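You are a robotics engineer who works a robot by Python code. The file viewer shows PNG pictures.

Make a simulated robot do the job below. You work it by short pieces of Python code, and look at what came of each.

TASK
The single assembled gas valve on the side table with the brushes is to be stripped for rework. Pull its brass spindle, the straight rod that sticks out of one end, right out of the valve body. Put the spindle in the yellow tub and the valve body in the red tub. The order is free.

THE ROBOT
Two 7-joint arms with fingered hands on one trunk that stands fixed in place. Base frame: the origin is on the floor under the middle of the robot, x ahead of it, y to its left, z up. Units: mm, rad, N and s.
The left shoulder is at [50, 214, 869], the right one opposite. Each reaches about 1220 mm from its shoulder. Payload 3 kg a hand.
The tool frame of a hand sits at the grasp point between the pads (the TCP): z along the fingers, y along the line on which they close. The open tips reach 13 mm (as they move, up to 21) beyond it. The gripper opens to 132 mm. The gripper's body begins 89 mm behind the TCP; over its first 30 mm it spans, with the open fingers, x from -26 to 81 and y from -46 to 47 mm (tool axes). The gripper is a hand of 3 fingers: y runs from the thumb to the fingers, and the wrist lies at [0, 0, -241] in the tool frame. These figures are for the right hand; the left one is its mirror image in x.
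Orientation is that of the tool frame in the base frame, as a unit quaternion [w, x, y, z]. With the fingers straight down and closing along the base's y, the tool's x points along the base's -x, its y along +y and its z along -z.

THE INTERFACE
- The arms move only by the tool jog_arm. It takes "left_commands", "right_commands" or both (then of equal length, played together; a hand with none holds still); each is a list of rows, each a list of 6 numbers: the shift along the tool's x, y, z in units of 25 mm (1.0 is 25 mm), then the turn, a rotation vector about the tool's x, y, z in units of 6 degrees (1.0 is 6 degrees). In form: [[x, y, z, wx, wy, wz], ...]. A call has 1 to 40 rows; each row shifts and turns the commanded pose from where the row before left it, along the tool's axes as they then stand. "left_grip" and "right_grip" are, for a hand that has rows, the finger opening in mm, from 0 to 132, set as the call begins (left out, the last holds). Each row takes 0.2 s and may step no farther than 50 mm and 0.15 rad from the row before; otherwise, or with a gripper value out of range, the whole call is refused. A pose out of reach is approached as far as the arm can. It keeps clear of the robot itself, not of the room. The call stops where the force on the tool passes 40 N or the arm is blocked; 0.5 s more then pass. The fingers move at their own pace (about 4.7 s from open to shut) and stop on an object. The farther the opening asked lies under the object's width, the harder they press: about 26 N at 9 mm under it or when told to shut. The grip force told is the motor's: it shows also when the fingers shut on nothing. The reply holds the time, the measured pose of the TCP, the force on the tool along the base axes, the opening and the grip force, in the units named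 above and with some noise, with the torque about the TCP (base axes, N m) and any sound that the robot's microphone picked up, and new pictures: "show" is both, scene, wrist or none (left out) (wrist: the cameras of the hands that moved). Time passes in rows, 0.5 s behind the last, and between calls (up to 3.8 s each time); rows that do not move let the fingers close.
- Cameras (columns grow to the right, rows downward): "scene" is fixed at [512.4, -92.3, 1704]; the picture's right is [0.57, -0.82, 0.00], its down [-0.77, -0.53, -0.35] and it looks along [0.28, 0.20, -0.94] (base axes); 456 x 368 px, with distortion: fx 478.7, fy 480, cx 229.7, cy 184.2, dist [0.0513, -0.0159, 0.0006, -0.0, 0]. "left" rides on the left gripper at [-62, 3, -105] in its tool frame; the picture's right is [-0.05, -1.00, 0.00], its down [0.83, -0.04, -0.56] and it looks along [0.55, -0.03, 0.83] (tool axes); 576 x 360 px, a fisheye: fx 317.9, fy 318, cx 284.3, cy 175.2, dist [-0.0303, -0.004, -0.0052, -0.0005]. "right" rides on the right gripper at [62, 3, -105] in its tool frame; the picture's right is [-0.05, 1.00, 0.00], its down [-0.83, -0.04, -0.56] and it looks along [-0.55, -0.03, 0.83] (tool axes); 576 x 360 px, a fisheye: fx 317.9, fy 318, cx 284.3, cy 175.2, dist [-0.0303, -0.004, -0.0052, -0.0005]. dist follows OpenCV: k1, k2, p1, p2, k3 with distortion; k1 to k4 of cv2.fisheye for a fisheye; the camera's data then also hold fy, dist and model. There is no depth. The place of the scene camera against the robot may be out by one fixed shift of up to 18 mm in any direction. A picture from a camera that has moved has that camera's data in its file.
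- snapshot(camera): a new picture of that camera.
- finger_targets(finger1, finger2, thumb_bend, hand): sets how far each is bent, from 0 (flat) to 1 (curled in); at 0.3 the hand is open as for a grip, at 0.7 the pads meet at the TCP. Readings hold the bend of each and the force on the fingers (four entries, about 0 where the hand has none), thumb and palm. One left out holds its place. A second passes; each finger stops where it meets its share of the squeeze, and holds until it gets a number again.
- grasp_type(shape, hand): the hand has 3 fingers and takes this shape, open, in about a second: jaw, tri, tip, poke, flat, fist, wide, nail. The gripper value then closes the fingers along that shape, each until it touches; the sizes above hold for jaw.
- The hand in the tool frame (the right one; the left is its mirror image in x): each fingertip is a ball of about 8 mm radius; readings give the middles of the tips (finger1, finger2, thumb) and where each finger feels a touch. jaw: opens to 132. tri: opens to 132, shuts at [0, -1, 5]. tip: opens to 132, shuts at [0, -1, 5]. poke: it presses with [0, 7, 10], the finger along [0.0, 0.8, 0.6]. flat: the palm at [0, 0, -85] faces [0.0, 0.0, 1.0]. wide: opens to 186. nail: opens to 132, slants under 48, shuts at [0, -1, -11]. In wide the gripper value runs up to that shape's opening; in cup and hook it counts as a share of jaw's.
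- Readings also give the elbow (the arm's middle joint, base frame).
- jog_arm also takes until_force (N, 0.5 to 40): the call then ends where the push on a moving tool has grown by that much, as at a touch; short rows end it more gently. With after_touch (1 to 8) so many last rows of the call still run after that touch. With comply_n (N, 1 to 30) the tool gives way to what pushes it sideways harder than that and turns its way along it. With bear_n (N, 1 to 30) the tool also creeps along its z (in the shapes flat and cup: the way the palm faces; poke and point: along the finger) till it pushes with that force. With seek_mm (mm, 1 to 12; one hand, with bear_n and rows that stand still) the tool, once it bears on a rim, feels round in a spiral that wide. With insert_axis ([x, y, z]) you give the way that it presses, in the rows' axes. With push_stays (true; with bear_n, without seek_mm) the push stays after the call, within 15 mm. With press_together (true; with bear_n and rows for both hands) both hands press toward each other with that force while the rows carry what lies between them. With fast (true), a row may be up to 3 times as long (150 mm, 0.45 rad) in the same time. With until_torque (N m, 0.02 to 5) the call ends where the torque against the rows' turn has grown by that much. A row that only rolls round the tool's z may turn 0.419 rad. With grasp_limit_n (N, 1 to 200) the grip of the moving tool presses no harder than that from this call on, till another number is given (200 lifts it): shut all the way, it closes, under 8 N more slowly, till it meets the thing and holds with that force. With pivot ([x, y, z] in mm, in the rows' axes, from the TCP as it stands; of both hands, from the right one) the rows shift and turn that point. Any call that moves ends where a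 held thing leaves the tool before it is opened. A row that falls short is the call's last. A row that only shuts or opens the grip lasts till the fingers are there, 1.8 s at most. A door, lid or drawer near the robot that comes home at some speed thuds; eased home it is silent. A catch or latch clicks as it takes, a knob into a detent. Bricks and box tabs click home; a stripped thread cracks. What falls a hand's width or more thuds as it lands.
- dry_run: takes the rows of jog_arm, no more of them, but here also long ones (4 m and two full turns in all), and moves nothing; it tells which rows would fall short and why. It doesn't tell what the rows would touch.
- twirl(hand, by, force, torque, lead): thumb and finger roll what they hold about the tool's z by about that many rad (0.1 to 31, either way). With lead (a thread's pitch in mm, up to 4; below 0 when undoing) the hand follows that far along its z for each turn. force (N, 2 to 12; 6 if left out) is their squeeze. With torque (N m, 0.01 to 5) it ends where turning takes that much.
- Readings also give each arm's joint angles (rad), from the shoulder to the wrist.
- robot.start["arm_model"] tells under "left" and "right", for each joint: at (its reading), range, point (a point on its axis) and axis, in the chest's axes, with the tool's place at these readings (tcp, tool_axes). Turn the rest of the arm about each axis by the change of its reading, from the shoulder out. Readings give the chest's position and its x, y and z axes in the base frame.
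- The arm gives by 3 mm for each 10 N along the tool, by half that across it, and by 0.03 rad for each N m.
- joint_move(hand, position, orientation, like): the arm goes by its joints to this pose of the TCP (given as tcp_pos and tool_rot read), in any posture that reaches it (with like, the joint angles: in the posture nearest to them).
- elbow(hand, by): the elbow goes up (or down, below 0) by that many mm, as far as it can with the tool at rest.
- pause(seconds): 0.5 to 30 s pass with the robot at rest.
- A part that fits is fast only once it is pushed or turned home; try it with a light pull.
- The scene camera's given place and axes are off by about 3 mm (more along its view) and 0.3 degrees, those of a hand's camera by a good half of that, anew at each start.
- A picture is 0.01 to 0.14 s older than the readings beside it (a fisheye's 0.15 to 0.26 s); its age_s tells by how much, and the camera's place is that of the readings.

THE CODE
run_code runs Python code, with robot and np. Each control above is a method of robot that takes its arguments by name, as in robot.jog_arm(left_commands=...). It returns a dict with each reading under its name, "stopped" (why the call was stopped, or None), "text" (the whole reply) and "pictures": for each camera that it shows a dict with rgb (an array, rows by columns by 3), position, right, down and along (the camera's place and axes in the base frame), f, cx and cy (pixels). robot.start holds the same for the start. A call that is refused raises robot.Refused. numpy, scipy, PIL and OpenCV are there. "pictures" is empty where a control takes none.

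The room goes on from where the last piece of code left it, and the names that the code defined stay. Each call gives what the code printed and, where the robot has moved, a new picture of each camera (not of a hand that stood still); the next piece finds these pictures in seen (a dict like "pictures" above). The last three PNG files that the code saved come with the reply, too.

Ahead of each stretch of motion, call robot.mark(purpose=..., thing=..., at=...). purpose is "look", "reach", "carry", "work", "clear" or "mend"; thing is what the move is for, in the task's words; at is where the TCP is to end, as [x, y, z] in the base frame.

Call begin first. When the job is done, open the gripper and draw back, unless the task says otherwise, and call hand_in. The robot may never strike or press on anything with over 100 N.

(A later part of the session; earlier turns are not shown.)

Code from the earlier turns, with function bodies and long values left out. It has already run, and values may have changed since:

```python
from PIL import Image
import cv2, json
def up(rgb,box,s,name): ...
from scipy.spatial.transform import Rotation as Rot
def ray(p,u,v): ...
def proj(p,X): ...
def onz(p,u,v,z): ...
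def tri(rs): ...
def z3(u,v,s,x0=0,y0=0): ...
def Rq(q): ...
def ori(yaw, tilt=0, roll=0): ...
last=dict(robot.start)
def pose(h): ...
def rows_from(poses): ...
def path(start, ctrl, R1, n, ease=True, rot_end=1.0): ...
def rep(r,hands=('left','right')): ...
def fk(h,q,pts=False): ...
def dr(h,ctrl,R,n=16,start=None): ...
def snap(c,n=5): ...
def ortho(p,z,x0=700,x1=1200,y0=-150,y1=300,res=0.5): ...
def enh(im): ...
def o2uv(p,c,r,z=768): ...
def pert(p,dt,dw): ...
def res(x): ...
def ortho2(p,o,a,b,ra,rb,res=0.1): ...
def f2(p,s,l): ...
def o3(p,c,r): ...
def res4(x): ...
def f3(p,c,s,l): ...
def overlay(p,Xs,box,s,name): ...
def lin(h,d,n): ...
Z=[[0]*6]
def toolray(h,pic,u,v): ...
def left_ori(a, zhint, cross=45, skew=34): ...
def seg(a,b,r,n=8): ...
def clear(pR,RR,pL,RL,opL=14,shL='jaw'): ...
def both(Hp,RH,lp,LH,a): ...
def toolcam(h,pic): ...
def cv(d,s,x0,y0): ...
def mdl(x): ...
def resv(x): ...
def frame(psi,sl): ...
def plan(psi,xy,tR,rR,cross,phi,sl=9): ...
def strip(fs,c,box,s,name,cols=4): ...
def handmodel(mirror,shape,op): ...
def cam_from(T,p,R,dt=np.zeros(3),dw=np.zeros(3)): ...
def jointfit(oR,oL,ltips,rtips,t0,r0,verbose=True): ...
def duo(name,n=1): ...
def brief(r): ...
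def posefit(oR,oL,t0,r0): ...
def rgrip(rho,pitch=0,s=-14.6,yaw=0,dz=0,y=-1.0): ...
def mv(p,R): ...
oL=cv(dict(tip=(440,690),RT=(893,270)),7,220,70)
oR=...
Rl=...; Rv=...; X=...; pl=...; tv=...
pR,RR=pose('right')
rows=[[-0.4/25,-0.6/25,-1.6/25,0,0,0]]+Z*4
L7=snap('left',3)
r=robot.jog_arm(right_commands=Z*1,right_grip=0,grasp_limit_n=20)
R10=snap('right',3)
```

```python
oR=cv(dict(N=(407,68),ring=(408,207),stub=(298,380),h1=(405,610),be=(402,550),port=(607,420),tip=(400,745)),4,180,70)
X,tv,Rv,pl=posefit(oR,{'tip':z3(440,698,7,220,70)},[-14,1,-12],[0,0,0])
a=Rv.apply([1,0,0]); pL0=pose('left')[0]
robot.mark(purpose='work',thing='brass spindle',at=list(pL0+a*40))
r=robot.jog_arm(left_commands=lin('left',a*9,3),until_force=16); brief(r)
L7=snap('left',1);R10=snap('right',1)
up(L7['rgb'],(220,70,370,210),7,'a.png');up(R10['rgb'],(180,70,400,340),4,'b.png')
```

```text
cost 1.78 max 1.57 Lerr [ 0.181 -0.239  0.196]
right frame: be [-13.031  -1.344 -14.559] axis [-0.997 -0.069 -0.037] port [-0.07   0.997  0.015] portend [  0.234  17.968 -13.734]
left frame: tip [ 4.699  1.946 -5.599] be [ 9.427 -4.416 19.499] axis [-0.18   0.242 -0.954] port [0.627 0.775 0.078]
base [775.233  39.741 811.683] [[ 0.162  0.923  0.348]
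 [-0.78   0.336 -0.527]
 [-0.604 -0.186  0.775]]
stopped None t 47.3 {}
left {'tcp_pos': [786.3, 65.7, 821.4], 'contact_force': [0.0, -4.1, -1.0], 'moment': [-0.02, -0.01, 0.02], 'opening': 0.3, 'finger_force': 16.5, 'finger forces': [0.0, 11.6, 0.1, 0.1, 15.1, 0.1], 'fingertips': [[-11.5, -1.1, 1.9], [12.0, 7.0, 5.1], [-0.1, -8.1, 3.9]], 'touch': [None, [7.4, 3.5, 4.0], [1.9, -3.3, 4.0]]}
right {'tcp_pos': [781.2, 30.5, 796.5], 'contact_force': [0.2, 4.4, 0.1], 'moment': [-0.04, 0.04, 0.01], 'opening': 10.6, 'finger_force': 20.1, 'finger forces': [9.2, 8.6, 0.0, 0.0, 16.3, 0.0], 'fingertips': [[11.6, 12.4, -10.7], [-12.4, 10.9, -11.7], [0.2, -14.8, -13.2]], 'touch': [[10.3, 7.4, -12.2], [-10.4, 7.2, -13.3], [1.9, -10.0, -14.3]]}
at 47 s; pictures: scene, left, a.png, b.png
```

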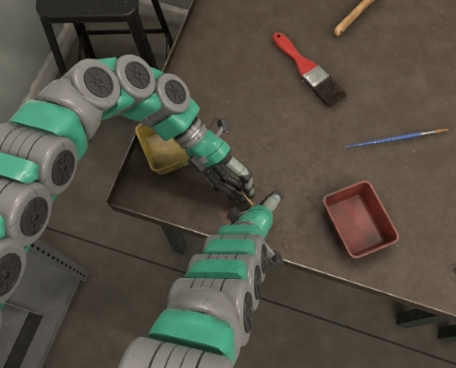

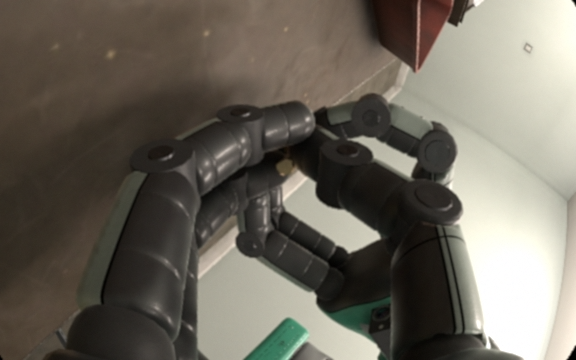

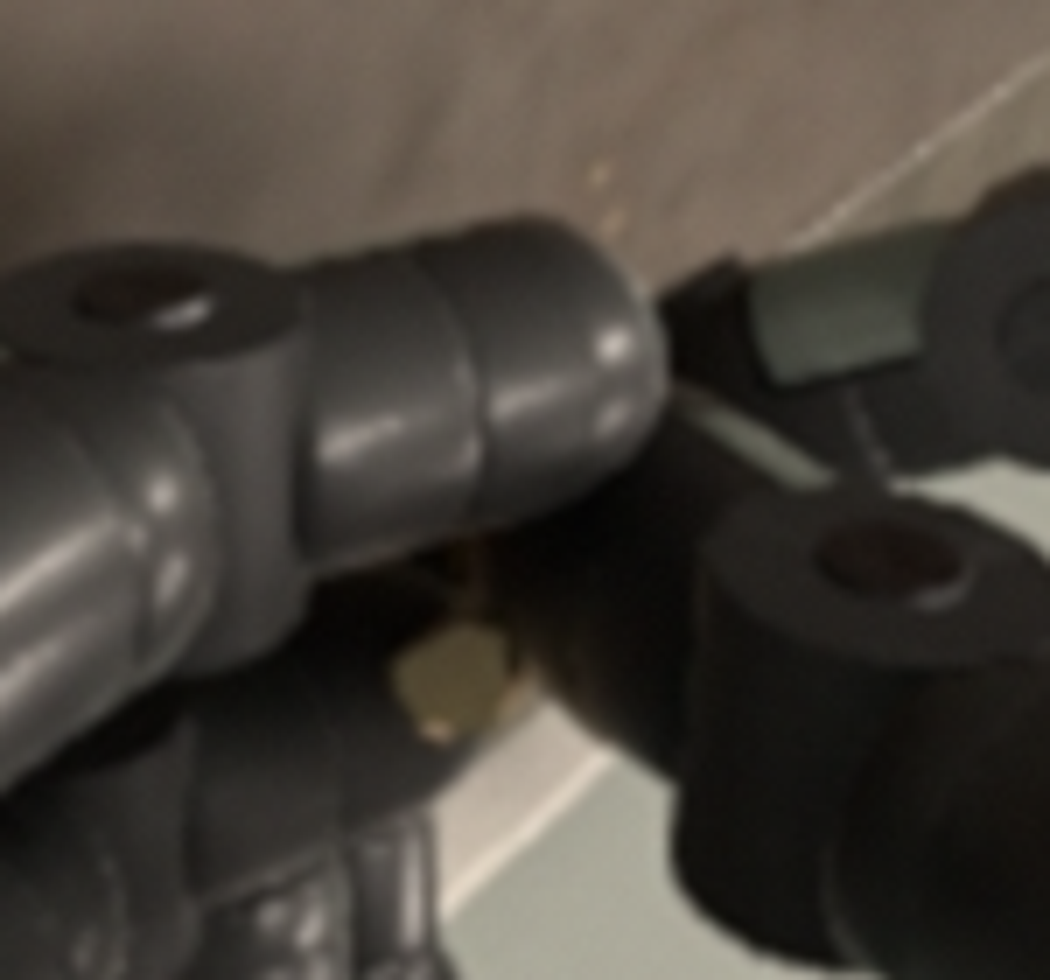

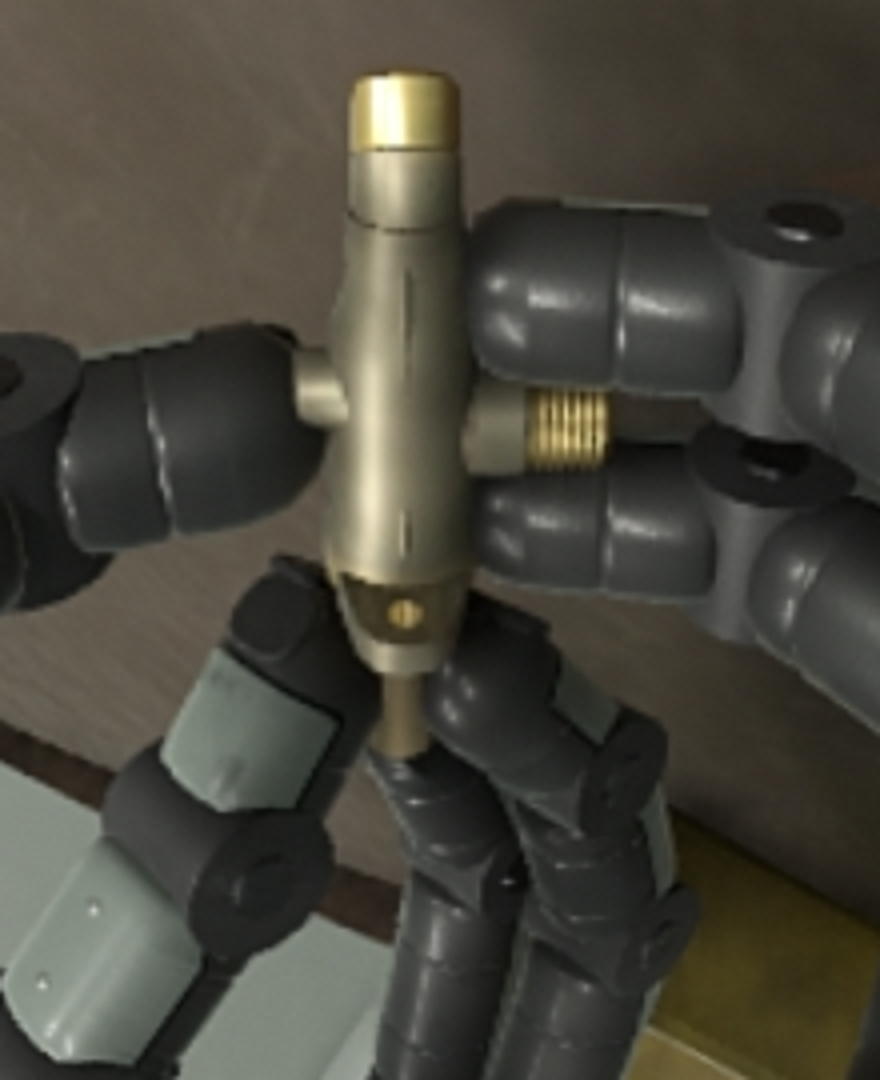

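```python
L8=snap('left',4);R11=snap('right',4);S9=snap('scene',6)
up(L8['rgb'],(220,70,370,210),7,'a.png');up(R11['rgb'],(180,70,400,340),4,'b.png');up(S9['rgb'],(210,160,300,240),12,'c.png')
```

```text
at 47 s; pictures: a.png, b.png, c.png
```

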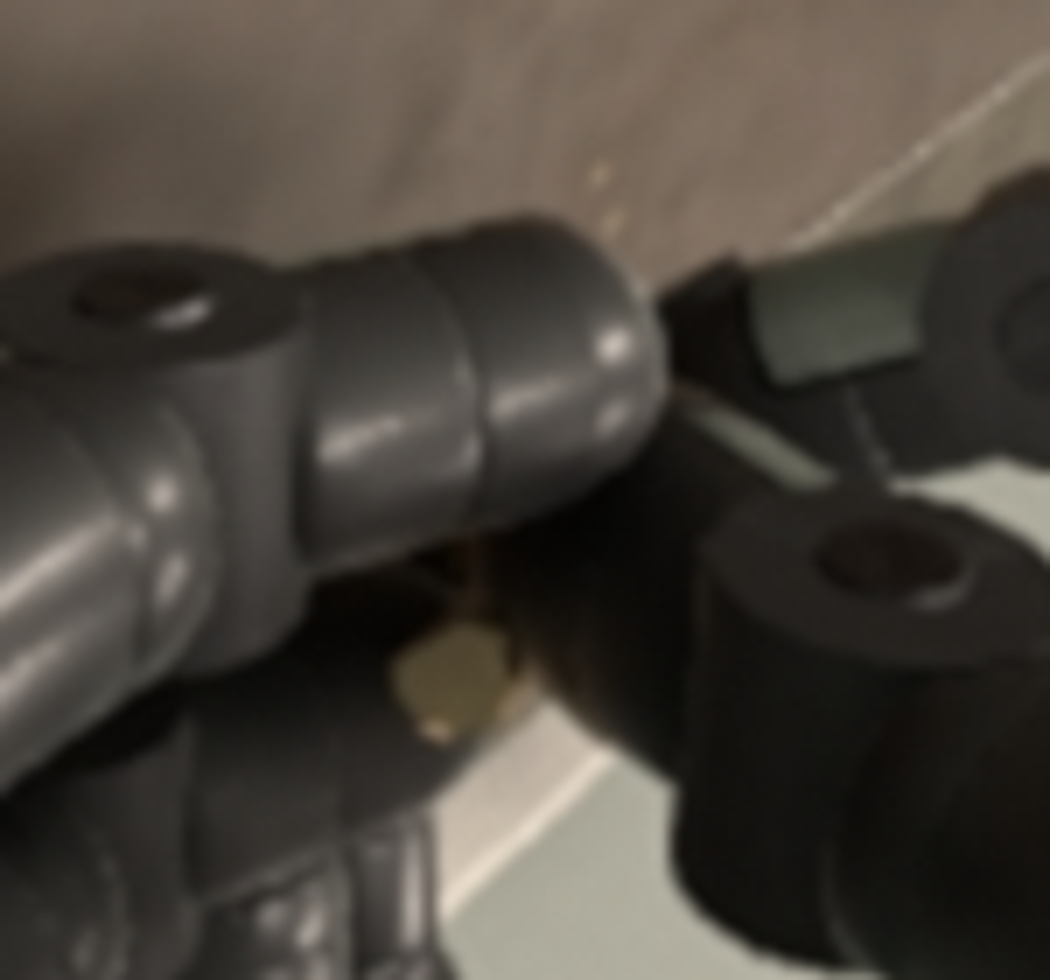

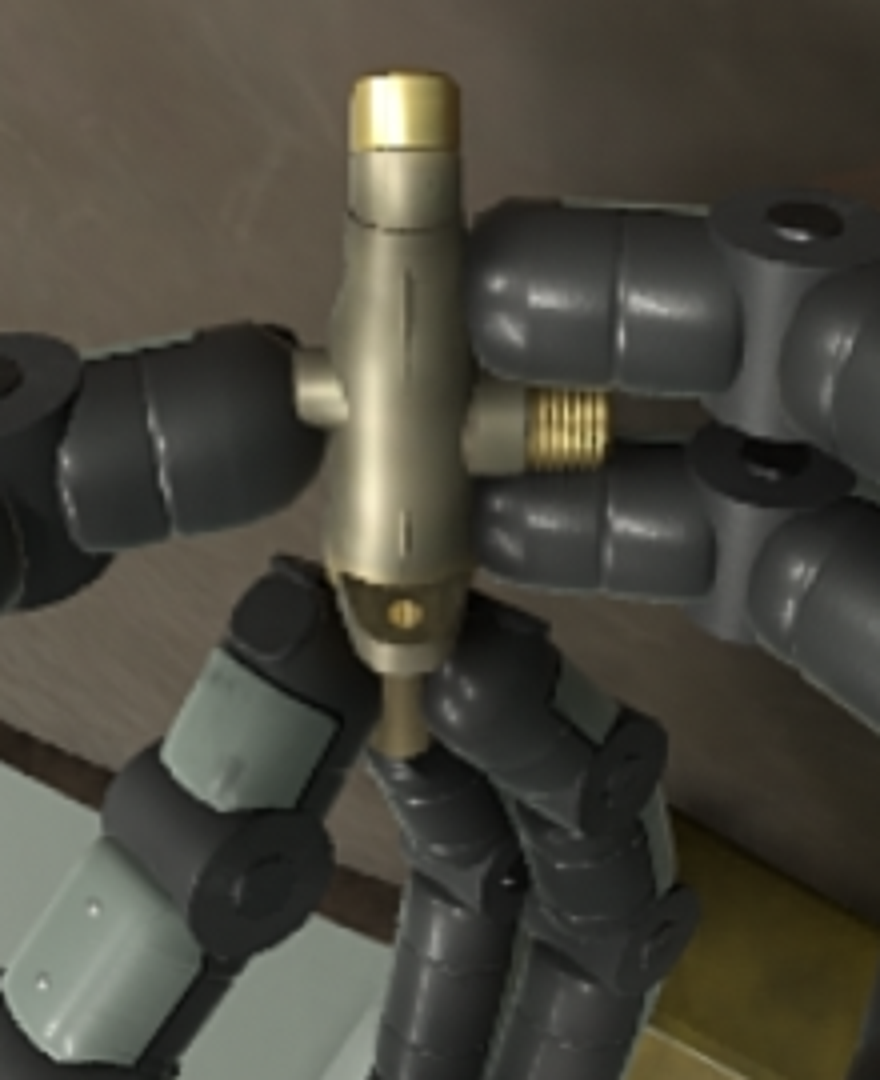

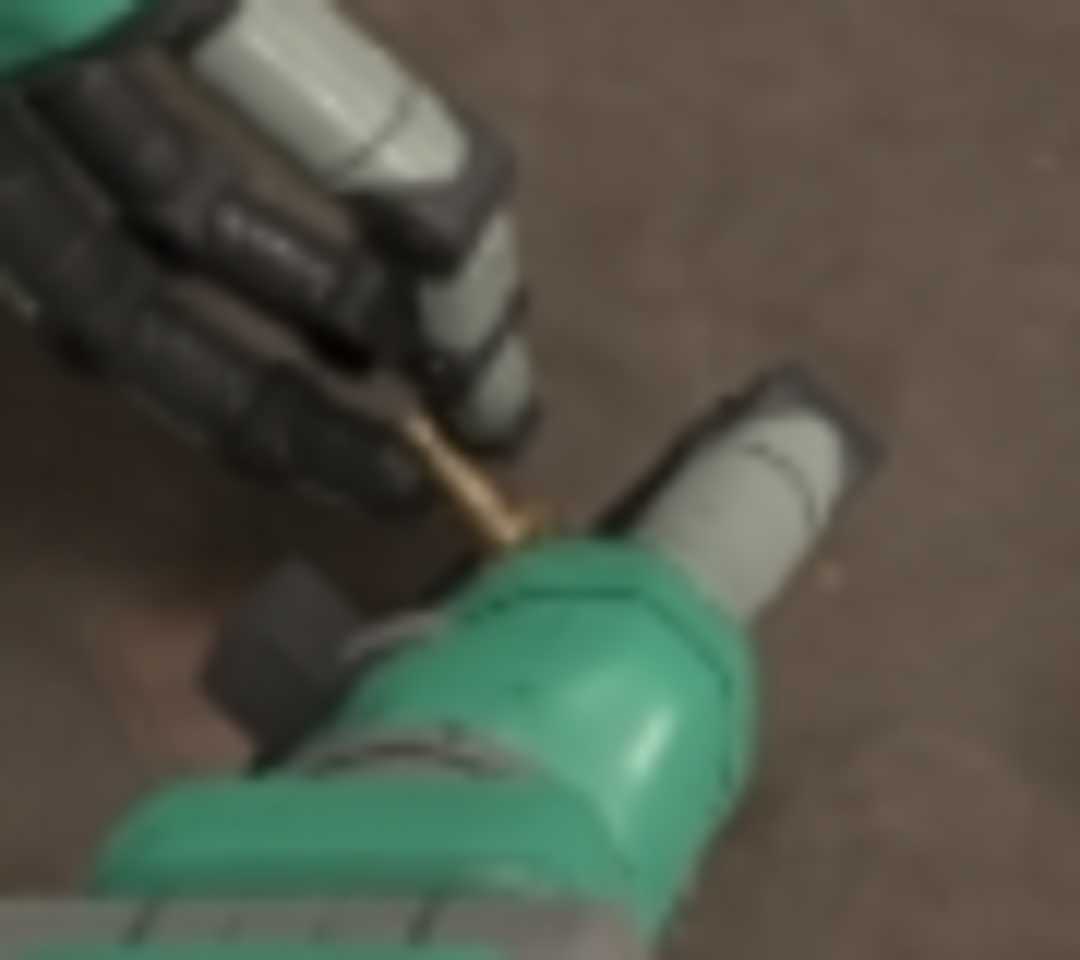

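```python
for i in range(2):
    r=robot.pause(seconds=0.5); brief(r)
L9=snap('left',4);R12=snap('right',4)
Image.fromarray(np.hstack([cv2.resize(q['rgb'][130:200,250:320],None,fx=8,fy=8,interpolation=cv2.INTER_CUBIC) for q in (L8,L9)])).save('a.png')
Image.fromarray(np.hstack([cv2.resize(q['rgb'][80:280,220:340],None,fx=5,fy=5,interpolation=cv2.INTER_CUBIC) for q in (R11,R12)])).save('b.png')
```

```text
stopped None t 47.8 {}
left {'tcp_pos': [786.3, 65.6, 821.4], 'contact_force': [-0.2, -4.0, -1.1], 'mean force': [-0.37, -4.68, -1.08], 'moment': [0.0, 0.03, -0.01], 'opening': 0.3, 'finger_force': 15.9, 'finger forces': [0.1, 11.4, 0.0, 0.0, 14.8, 0.0], 'fingertips': [[-11.5, -1.1, 1.9], [12.0, 7.0, 5.1], [-0.1, -8.1, 3.9]], 'touch': [None, [8.5, 1.7, 4.0], [2.1, -2.9, 3.8]]}
right {'tcp_pos': [781.1, 30.5, 796.4], 'contact_force': [-0.3, 4.2, 0.4], 'mean force': [0.74, 4.94, 0.1], 'moment': [-0.09, -0.03, -0.02], 'opening': 9.7, 'finger_force': 20.0, 'finger forces': [10.1, 9.0, 0.1, 0.0, 17.4, 0.0], 'fingertips': [[11.6, 12.4, -10.7], [-12.4, 10.9, -11.7], [0.2, -14.8, -13.2]], 'touch': [[9.8, 6.9, -11.8], [-10.1, 6.6, -12.9], [1.8, -10.3, -13.7]]}
stopped None t 48.3 {}
left {'tcp_pos': [786.3, 65.6, 821.4], 'contact_force': [-0.7, -4.9, -0.5], 'mean force': [-0.73, -5.03, -1.35], 'moment': [-0.01, 0.01, -0.01], 'opening': 0.3, 'finger_force': 16.4, 'finger forces': [0.1, 11.4, 0.0, 0.0, 14.8, 0.0], 'fingertips': [[-11.5, -1.1, 1.9], [12.0, 7.0, 5.1], [-0.1, -8.1, 3.9]], 'touch': [None, [8.0, 2.0, 4.1], [2.6, -3.2, 3.1]]}
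right {'tcp_pos': [781.1, 30.5, 796.4], 'contact_force': [0.4, 4.5, 0.7], 'mean force': [0.2, 4.43, 0.15], 'moment': [-0.09, 0.01, 0.04], 'opening': 9.7, 'finger_force': 19.9, 'finger forces': [10.0, 9.0, 0.0, 0.1, 17.4, 0.0], 'fingertips': [[11.6, 12.4, -10.7], [-12.4, 10.9, -11.7], [0.2, -14.8, -13.2]], 'touch': [[9.9, 7.3, -12.0], [-10.0, 6.8, -12.4], [2.6, -9.8, -13.9]]}
at 48 s; pictures: scene, a.png, b.png
```

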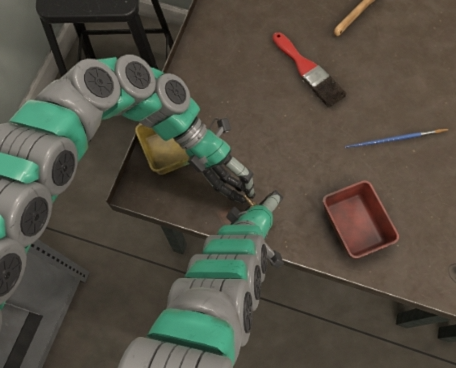

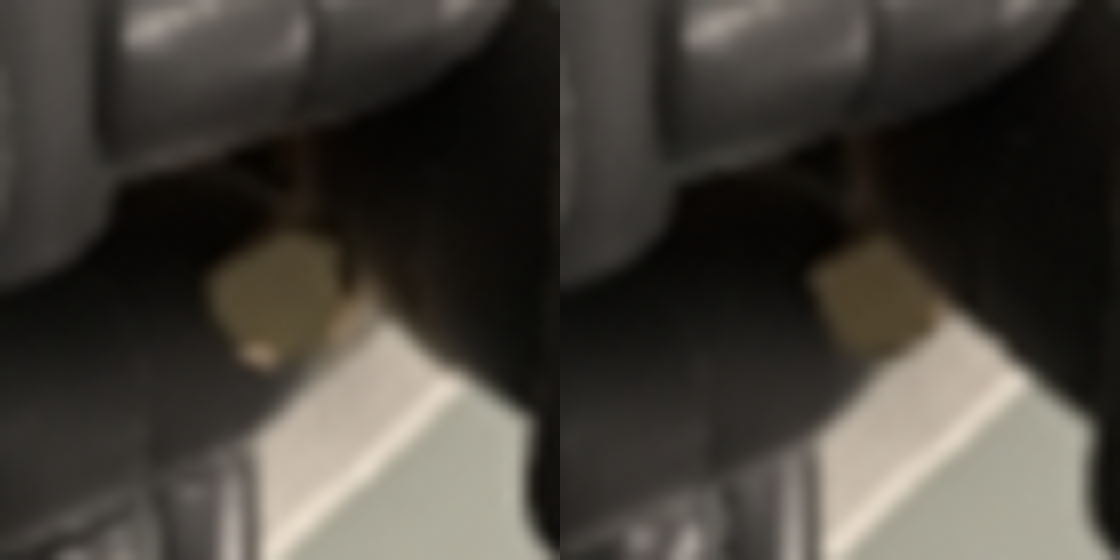

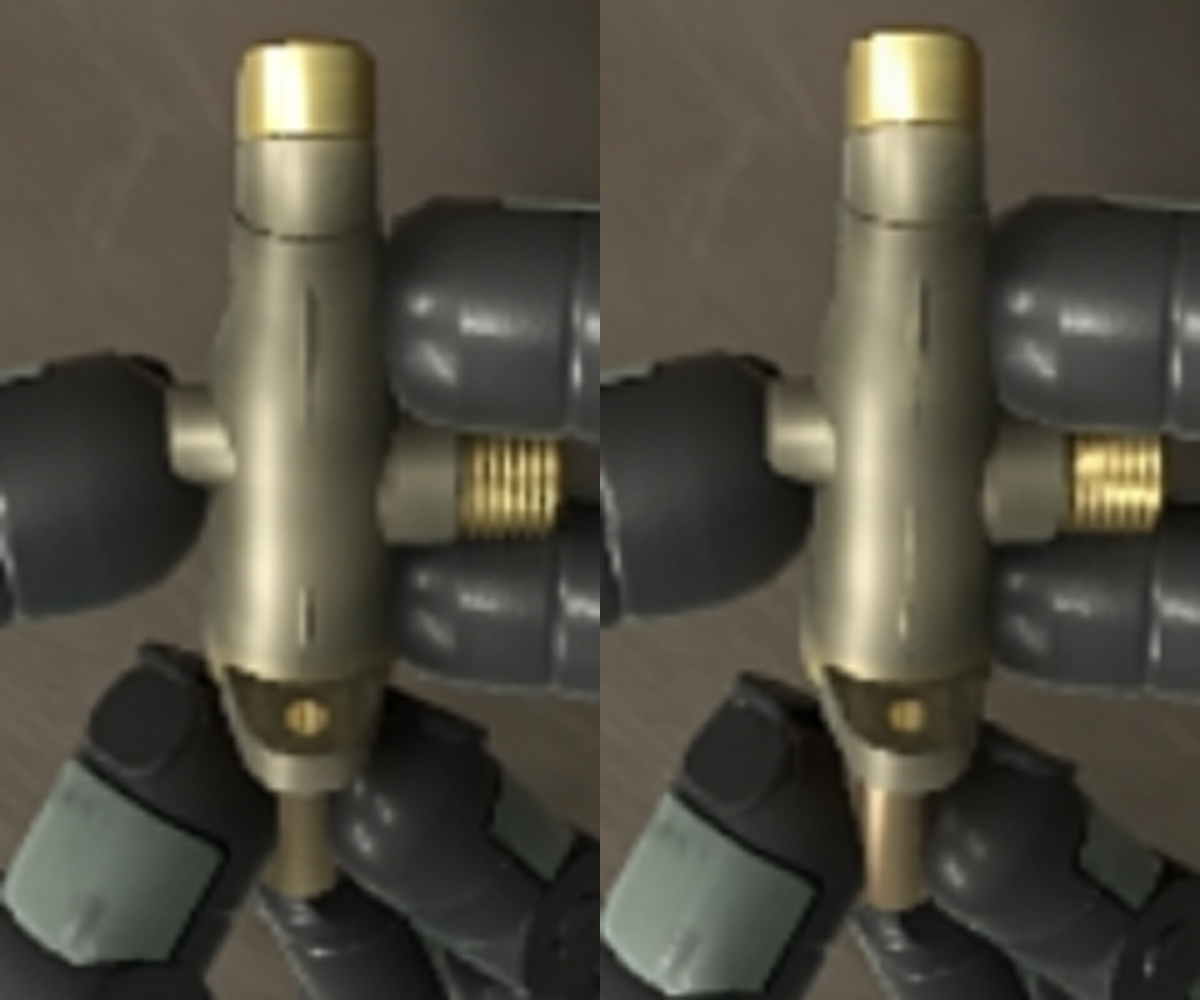

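```python
robot.mark(purpose='mend',thing='brass spindle',at=list(pL0))
r=robot.jog_arm(left_commands=lin('left',-a*3,1)+lin('left',-a*6,2)+Z,left_grip=13); brief(r)
L10=snap('left',4);R13=snap('right',4)
up(L10['rgb'],(220,90,370,210),8,'a.png');up(R13['rgb'],(180,70,400,340),4,'b.png')
```

```text
stopped None t 49.6 {}
left {'tcp_pos': [785.7, 59.8, 816.8], 'contact_force': [-0.5, 0.2, -0.2], 'moment': [0.0, 0.04, 0.02], 'opening': 13.1, 'finger_force': 0.0, 'finger forces': [0.1, 0.1, 0.0, 0.0, 0.1, 0.1], 'fingertips': [[-12.0, 13.6, 4.8], [12.2, 14.7, 4.9], [-0.8, -15.3, 4.0]]}
right {'tcp_pos': [780.4, 29.4, 796.2], 'contact_force': [0.2, -0.3, 0.3], 'moment': [0.04, -0.06, -0.01], 'opening': 0.1, 'finger_force': 16.8, 'finger forces': [0.0, 0.0, 0.0, 0.0, 0.0, 0.1], 'fingertips': [[11.8, 0.9, -12.4], [-11.8, 0.8, -12.4], [0.1, -5.3, -14.9]]}
at 50 s; pictures: scene, right, left, a.png, b.png
```

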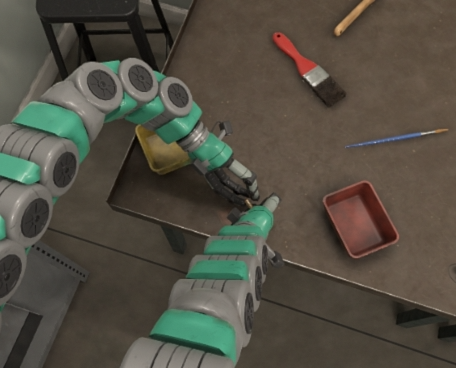

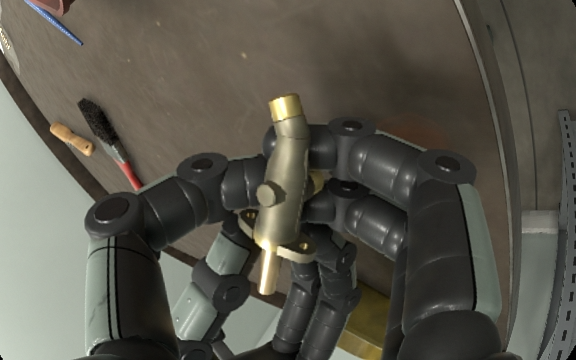

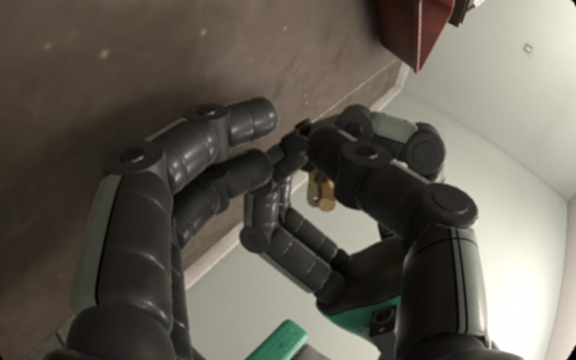

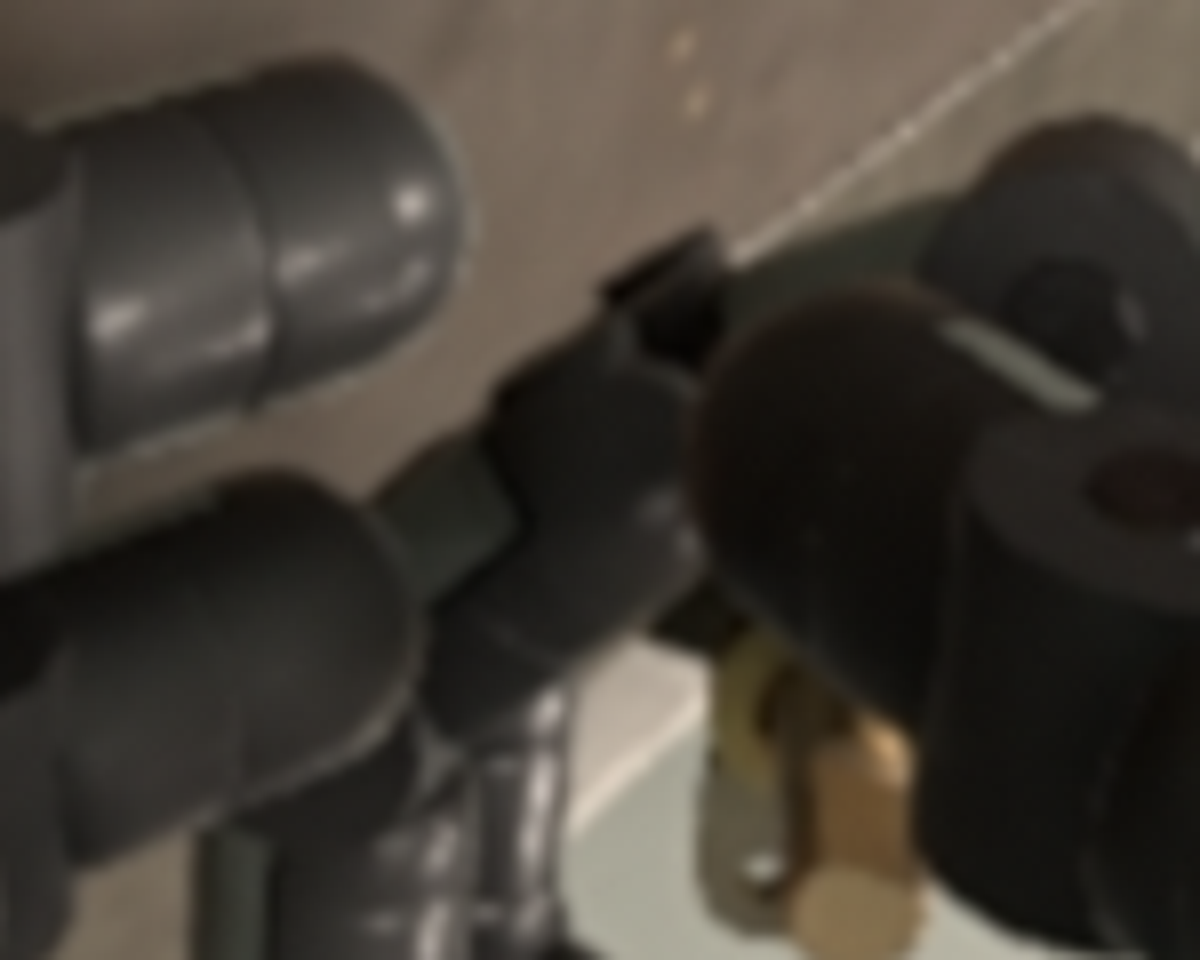

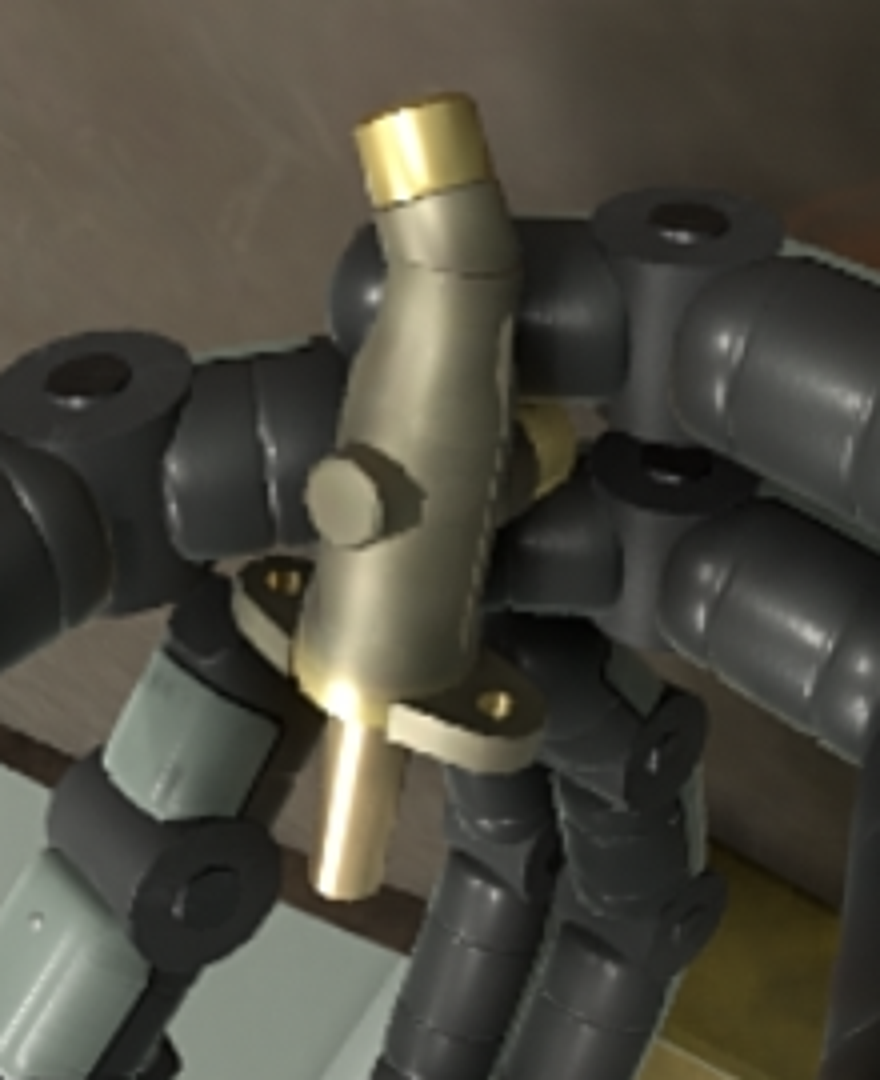

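```python
up(L10['rgb'],(220,90,370,230),8,'a.png')
oL=cv(dict(tip=(857,920),h1f=(762,868),LB=(305,225),LA=(270,622),LT=(860,455),R2=(600,450)),8,220,90)
oR=cv(dict(N=(413,113),ring=(453,255),stub=(342,500),h1=(496,705),h2=(282,580),tip=(347,878),be=(386,652)),4,180,70)
(X,tv,Rv,pl,Rl,cr,cl),xs=jointfit(oR,oL,dict(LB=[-11.9,13.6,4.9],LA=[11.9,14.4,5.1],LT=[0,-15.4,4.1]),dict(R2=[-11.9,0.8,-12.4]),[-14,1,-28],[1,0,0])
pR,RR=pose('right');pL,RL=pose('left')
print('right frame: be',RR.inv().apply(tv-pR),'axis',(RR.inv()*Rv).apply([1,0,0]),'port',(RR.inv()*Rv).apply([0,1,0]),'portend',RR.inv().apply(X['port']-pR))
print('left frame: tip',Rl.inv().apply(X['tip']-pl),'be',Rl.inv().apply(tv-pl),'axis',(Rl.inv()*Rv).apply([1,0,0]),'port',(Rl.inv()*Rv).apply([0,1,0]))
print(tv,Rv.as_matrix().T, last['left_joint angles'])
```

```text
cost 7.407639084726227 scale 0.9679094810477108 Lerr [-1.516 -0.252  1.03 ] rcam [-0.919  0.982 -1.644] lcam [ 1.375  1.975 -3.155] tip+ 0.1324783394791228
[[-0.245  0.401 -0.377  0.608  0.958 -0.429 -0.655 -0.083  0.129 -1.124  0.372  0.235  0.018]
 [-0.998  1.892 -0.144 -1.554  0.213 -0.098  1.382  0.008 -0.227 -1.019  0.271  0.626  0.527]]
right frame: be [-11.652  -2.374 -31.989] axis [-0.965 -0.203 -0.166] port [-0.255  0.58   0.774] portend [ -2.278  11.206 -15.408]
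left frame: tip [ 18.401 -15.806  -9.814] be [ 22.666 -17.191  15.591] axis [-0.165  0.054 -0.985] port [-0.235  0.968  0.092]
[765.061  34.723 826.218] [[ 0.189  0.835  0.516]
 [ 0.021  0.522 -0.853]
 [-0.982  0.172  0.081]] [-0.162, 0.445, 0.232, 0.136, 0.759, 0.534, 1.367]
at 50 s; pictures: a.png
```

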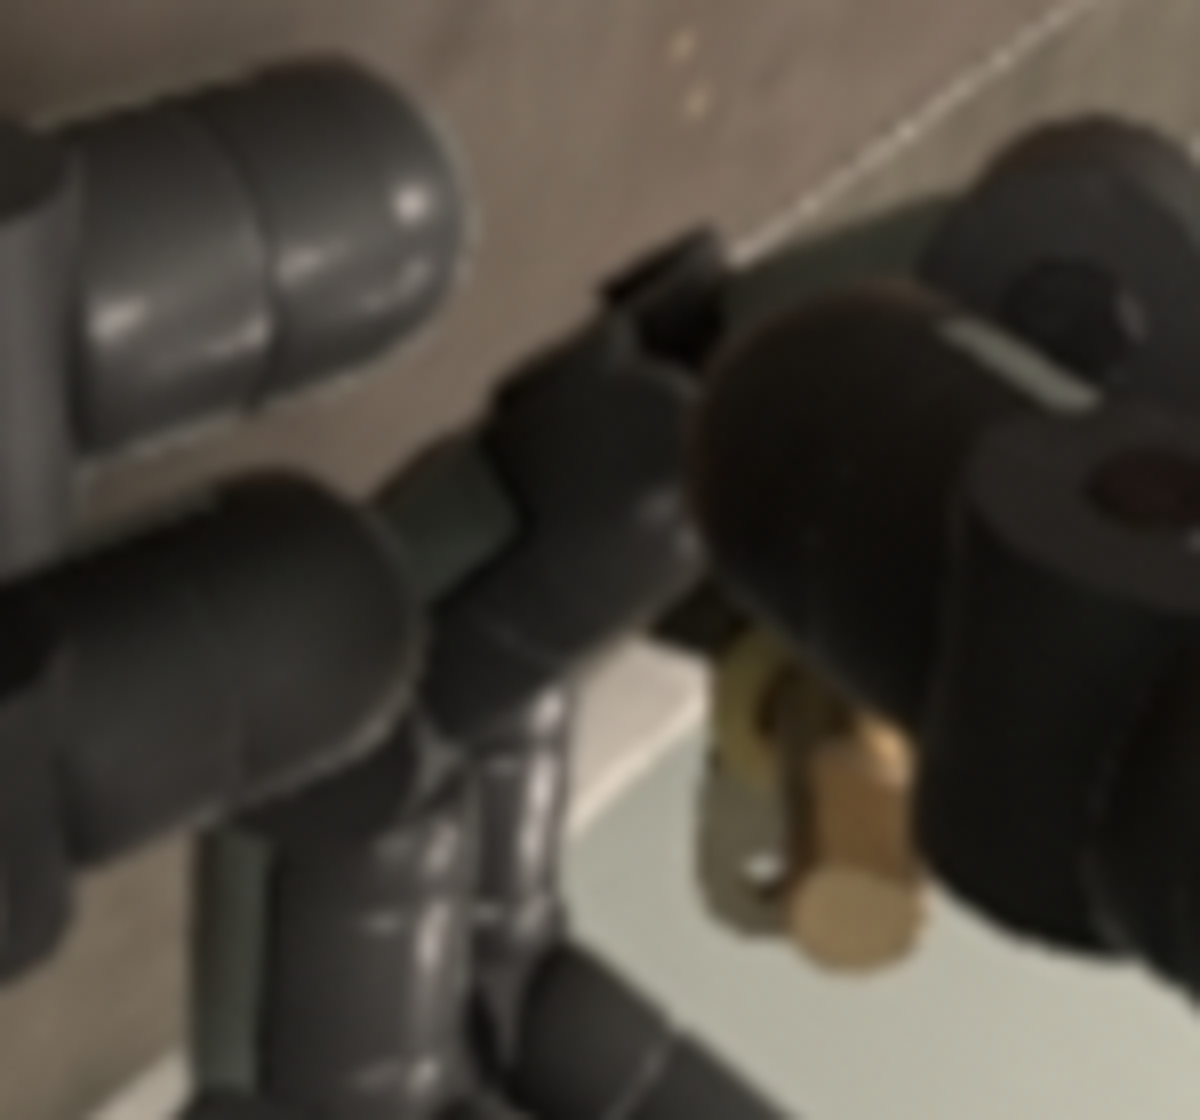

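```python
def hm2(h,tips=None):
    tips=np.array(last[h+'_fingertips'] if tips is None else tips,float); S_=[]
    for i,x in enumerate((11.9,-11.9,0)):
        y,z=tips[i][1:]
        if h=='right':
            c=[(y,z),(y+17,z-6),(44+(y-8)*.66,-44),(34,-88)] if i<2 else [(y,z),(y-23,z-4),(-55+(y+8)*.66,-42),(-34,-88)]
            nl=(y-3,z+8) if i<2 else (y+4,z+8)
        else:
            c=[(y,z),(y+14,z-12),(40+(y-8)*.66,-39),(34,-88)] if i<2 else [(y,z),(y-12,z-19),(-45+(y+8)*.66,-43),(-34,-88)]
            nl=(y,z+9.5) if i<2 else (y-3,z+9.5)
        r0=8 if i<2 else 8.5
        for j in range(3): S_+=seg((x,*c[j]),(x,*c[j+1]),r0+[0,1.5,3][j])
        S_+=seg((x-3.5,*nl),(x+3.5,*nl),1.6,3)
    nf=len(S_)
    S_+=seg((0,-18,-115),(0,18,-115),31,4)+seg((30,0,-115),(66,0,-112),18,4)+seg((0,0,-150),(0,0,-180),40,3)+seg((0,0,-215),(0,0,-260),62,3)
    S_=np.array(S_)
    if h=='left': S_[:,0]*=-1
    return S_
def dist(A,pa,B,pb):
    D=np.linalg.norm((pa[1].apply(A[:,:3])+pa[0])[:,None]-(pb[1].apply(B[:,:3])+pb[0])[None],axis=2)-A[:,3][:,None]-B[:,3][None]
    return round(float(D.min()),1)
VS=np.array(seg((-30,0,0),(-5.5,0,0),6.6)+seg((-14.6,0,0),(-14.6,14,0),5.2,4)+seg((-34,0,0),(-42,0,-5),4.5,3)+seg((-.5,3,-12),(-.5,3,12),1.6,12)+seg((-.5,-3,-12),(-.5,-3,12),1.6,12)+seg((0,0,0),(23.5,0,0),3.2,10))
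def align(R,v_now,v_want):
    # turn frame R so that the fixed vector with coords v_now gets coords v_want
    v_want=np.array(v_want,float)/np.linalg.norm(v_want); w=np.cross(v_want,v_now); s=np.linalg.norm(w)
    return R*Rot.from_rotvec(w/s*np.arcsin(s))
aL=(Rl.inv()*Rv).apply([1,0,0]); a=Rv.apply([1,0,0]); PIN=np.array([6.0,-0.6,4.7])
Rn=align(Rl,aL,[-0.17,0.21,-0.963]); goal=X['tip']-11*a-Rn.apply(PIN)
ps=path((pl,Rl),[pl+Rl.apply([3,-10,-7]),goal],Rn,6)
for q in ps: print(dist(hm2('left'),q,hm2('right'),(pR,RR)),dist(hm2('left'),q,VS,(tv,Rv)))
ll=rows_from(ps);print(Rn.apply([0,0,1]),goal,robot.dry_run(left_commands=ll)['text'])
```

```text
4.7 5.3
4.3 5.8
3.9 5.6
3.7 5.0
3.8 4.1
3.8 4.0
3.6 4.1
[-0.062 -0.697 -0.714] [773.936  51.299 835.795] every row is in reach
left fingertips at the last pose, as now bent (base frame): [[784.0, 59.0, 820.0], [760.0, 57.0, 823.0], [777.0, 38.0, 842.0]]
at 50 s; pictures: scene
```

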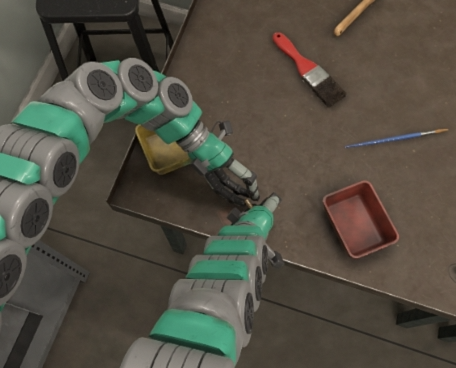

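```python
robot.mark(purpose='mend',thing='brass spindle',at=list(goal))
r=robot.jog_arm(left_commands=ll+Z,grasp_limit_n=200); brief(r)
L11=snap('left',4);R14=snap('right',4)
up(L11['rgb'],(220,90,370,210),8,'a.png');up(R14['rgb'],(180,70,400,340),4,'b.png')
```

```text
stopped stopped in row 2 (right hand): the held thing left the tool; the commanded pose is now the measured one t 50.4 {'stopped in row 2 (right hand)': 'the held thing left the tool; the commanded pose is now the measured one'}
left {'tcp_pos': [784.0, 59.8, 822.1], 'contact_force': [-0.8, 0.3, 0.8], 'moment': [0.0, -0.01, -0.02], 'opening': 13.1, 'finger_force': 0.0, 'finger forces': [0.0, 0.1, 0.0, 0.0, 0.0, 0.0], 'fingertips': [[-12.0, 13.6, 4.8], [12.2, 14.7, 4.9], [-0.8, -15.3, 4.0]]}
right {'tcp_pos': [780.4, 29.4, 796.3], 'contact_force': [1.2, -0.8, -0.7], 'moment': [0.02, -0.03, -0.01], 'opening': 0.1, 'finger_force': 11.6, 'finger forces': [0.3, 0.2, 0.0, 0.1, 0.0, 0.1], 'fingertips': [[11.8, 0.9, -12.4], [-12.0, 0.9, -12.5], [0.4, -3.6, -13.4]]}
at 54 s; pictures: scene, left, a.png, b.png
```

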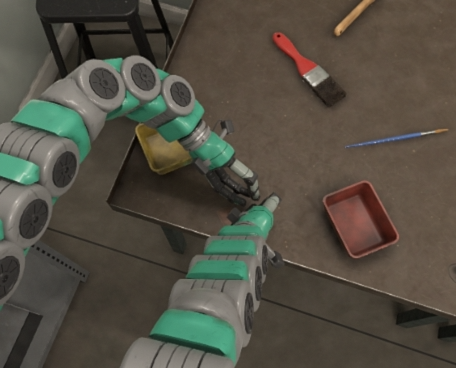

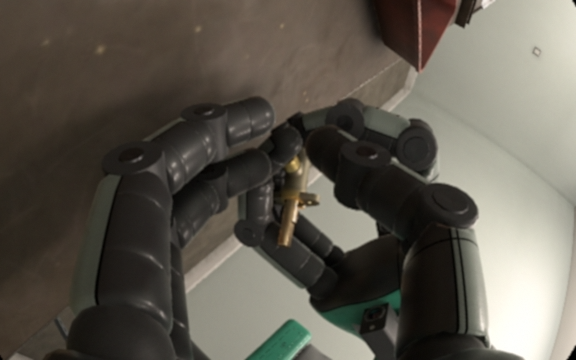

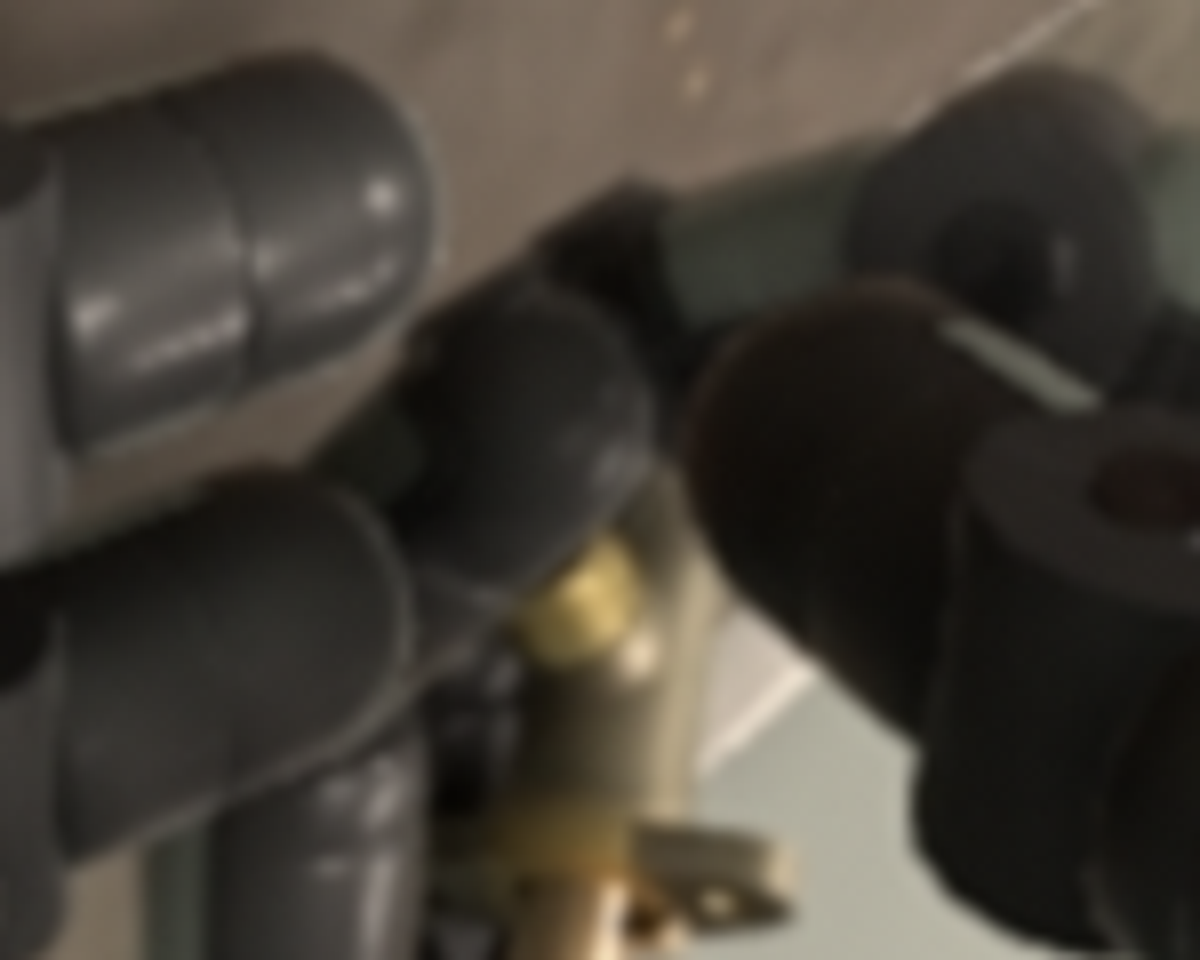

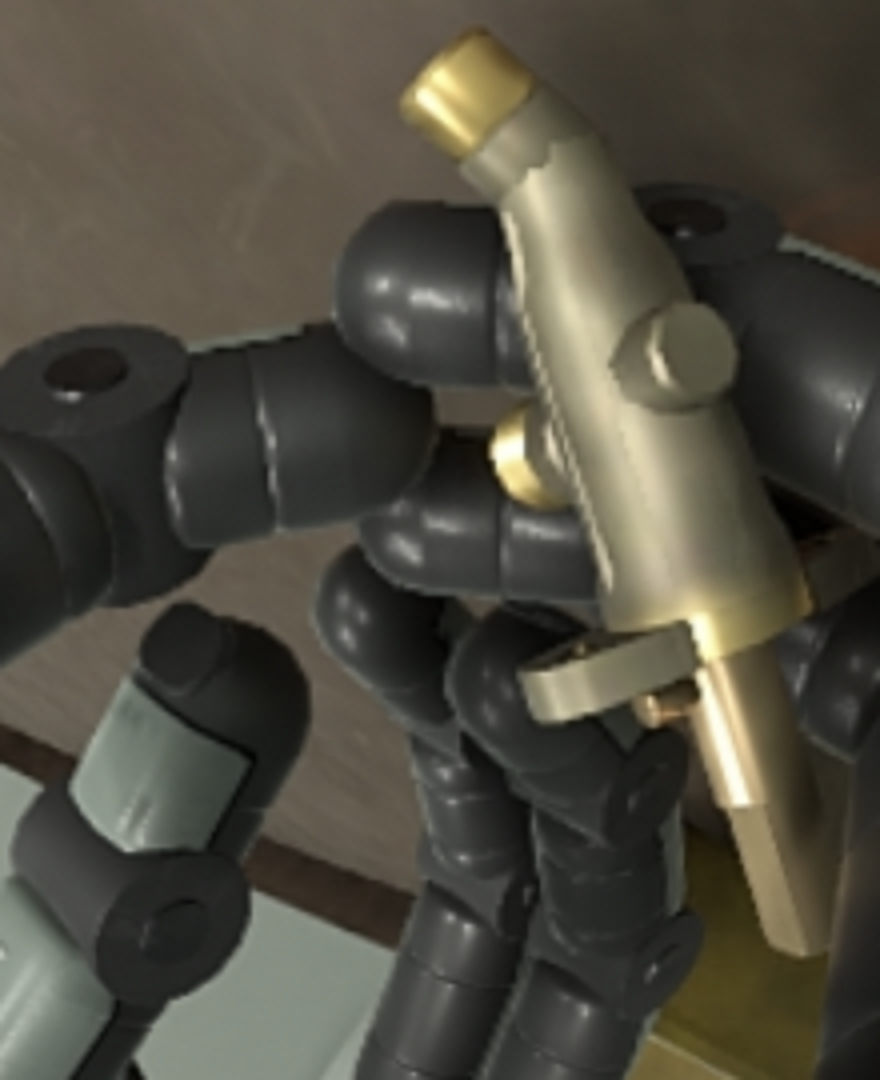

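```python
fs=[robot.snapshot(camera='right') for i in range(4)]
strip(fs,'right',(250,60,430,330),2,'c.png')
L11=snap('left',4);R14=snap('right',4)
up(L11['rgb'],(220,110,370,260),7,'a.png');up(R14['rgb'],(220,60,440,330),4,'b.png')
```

```text
at 60 s; pictures: c.png, a.png, b.png
```

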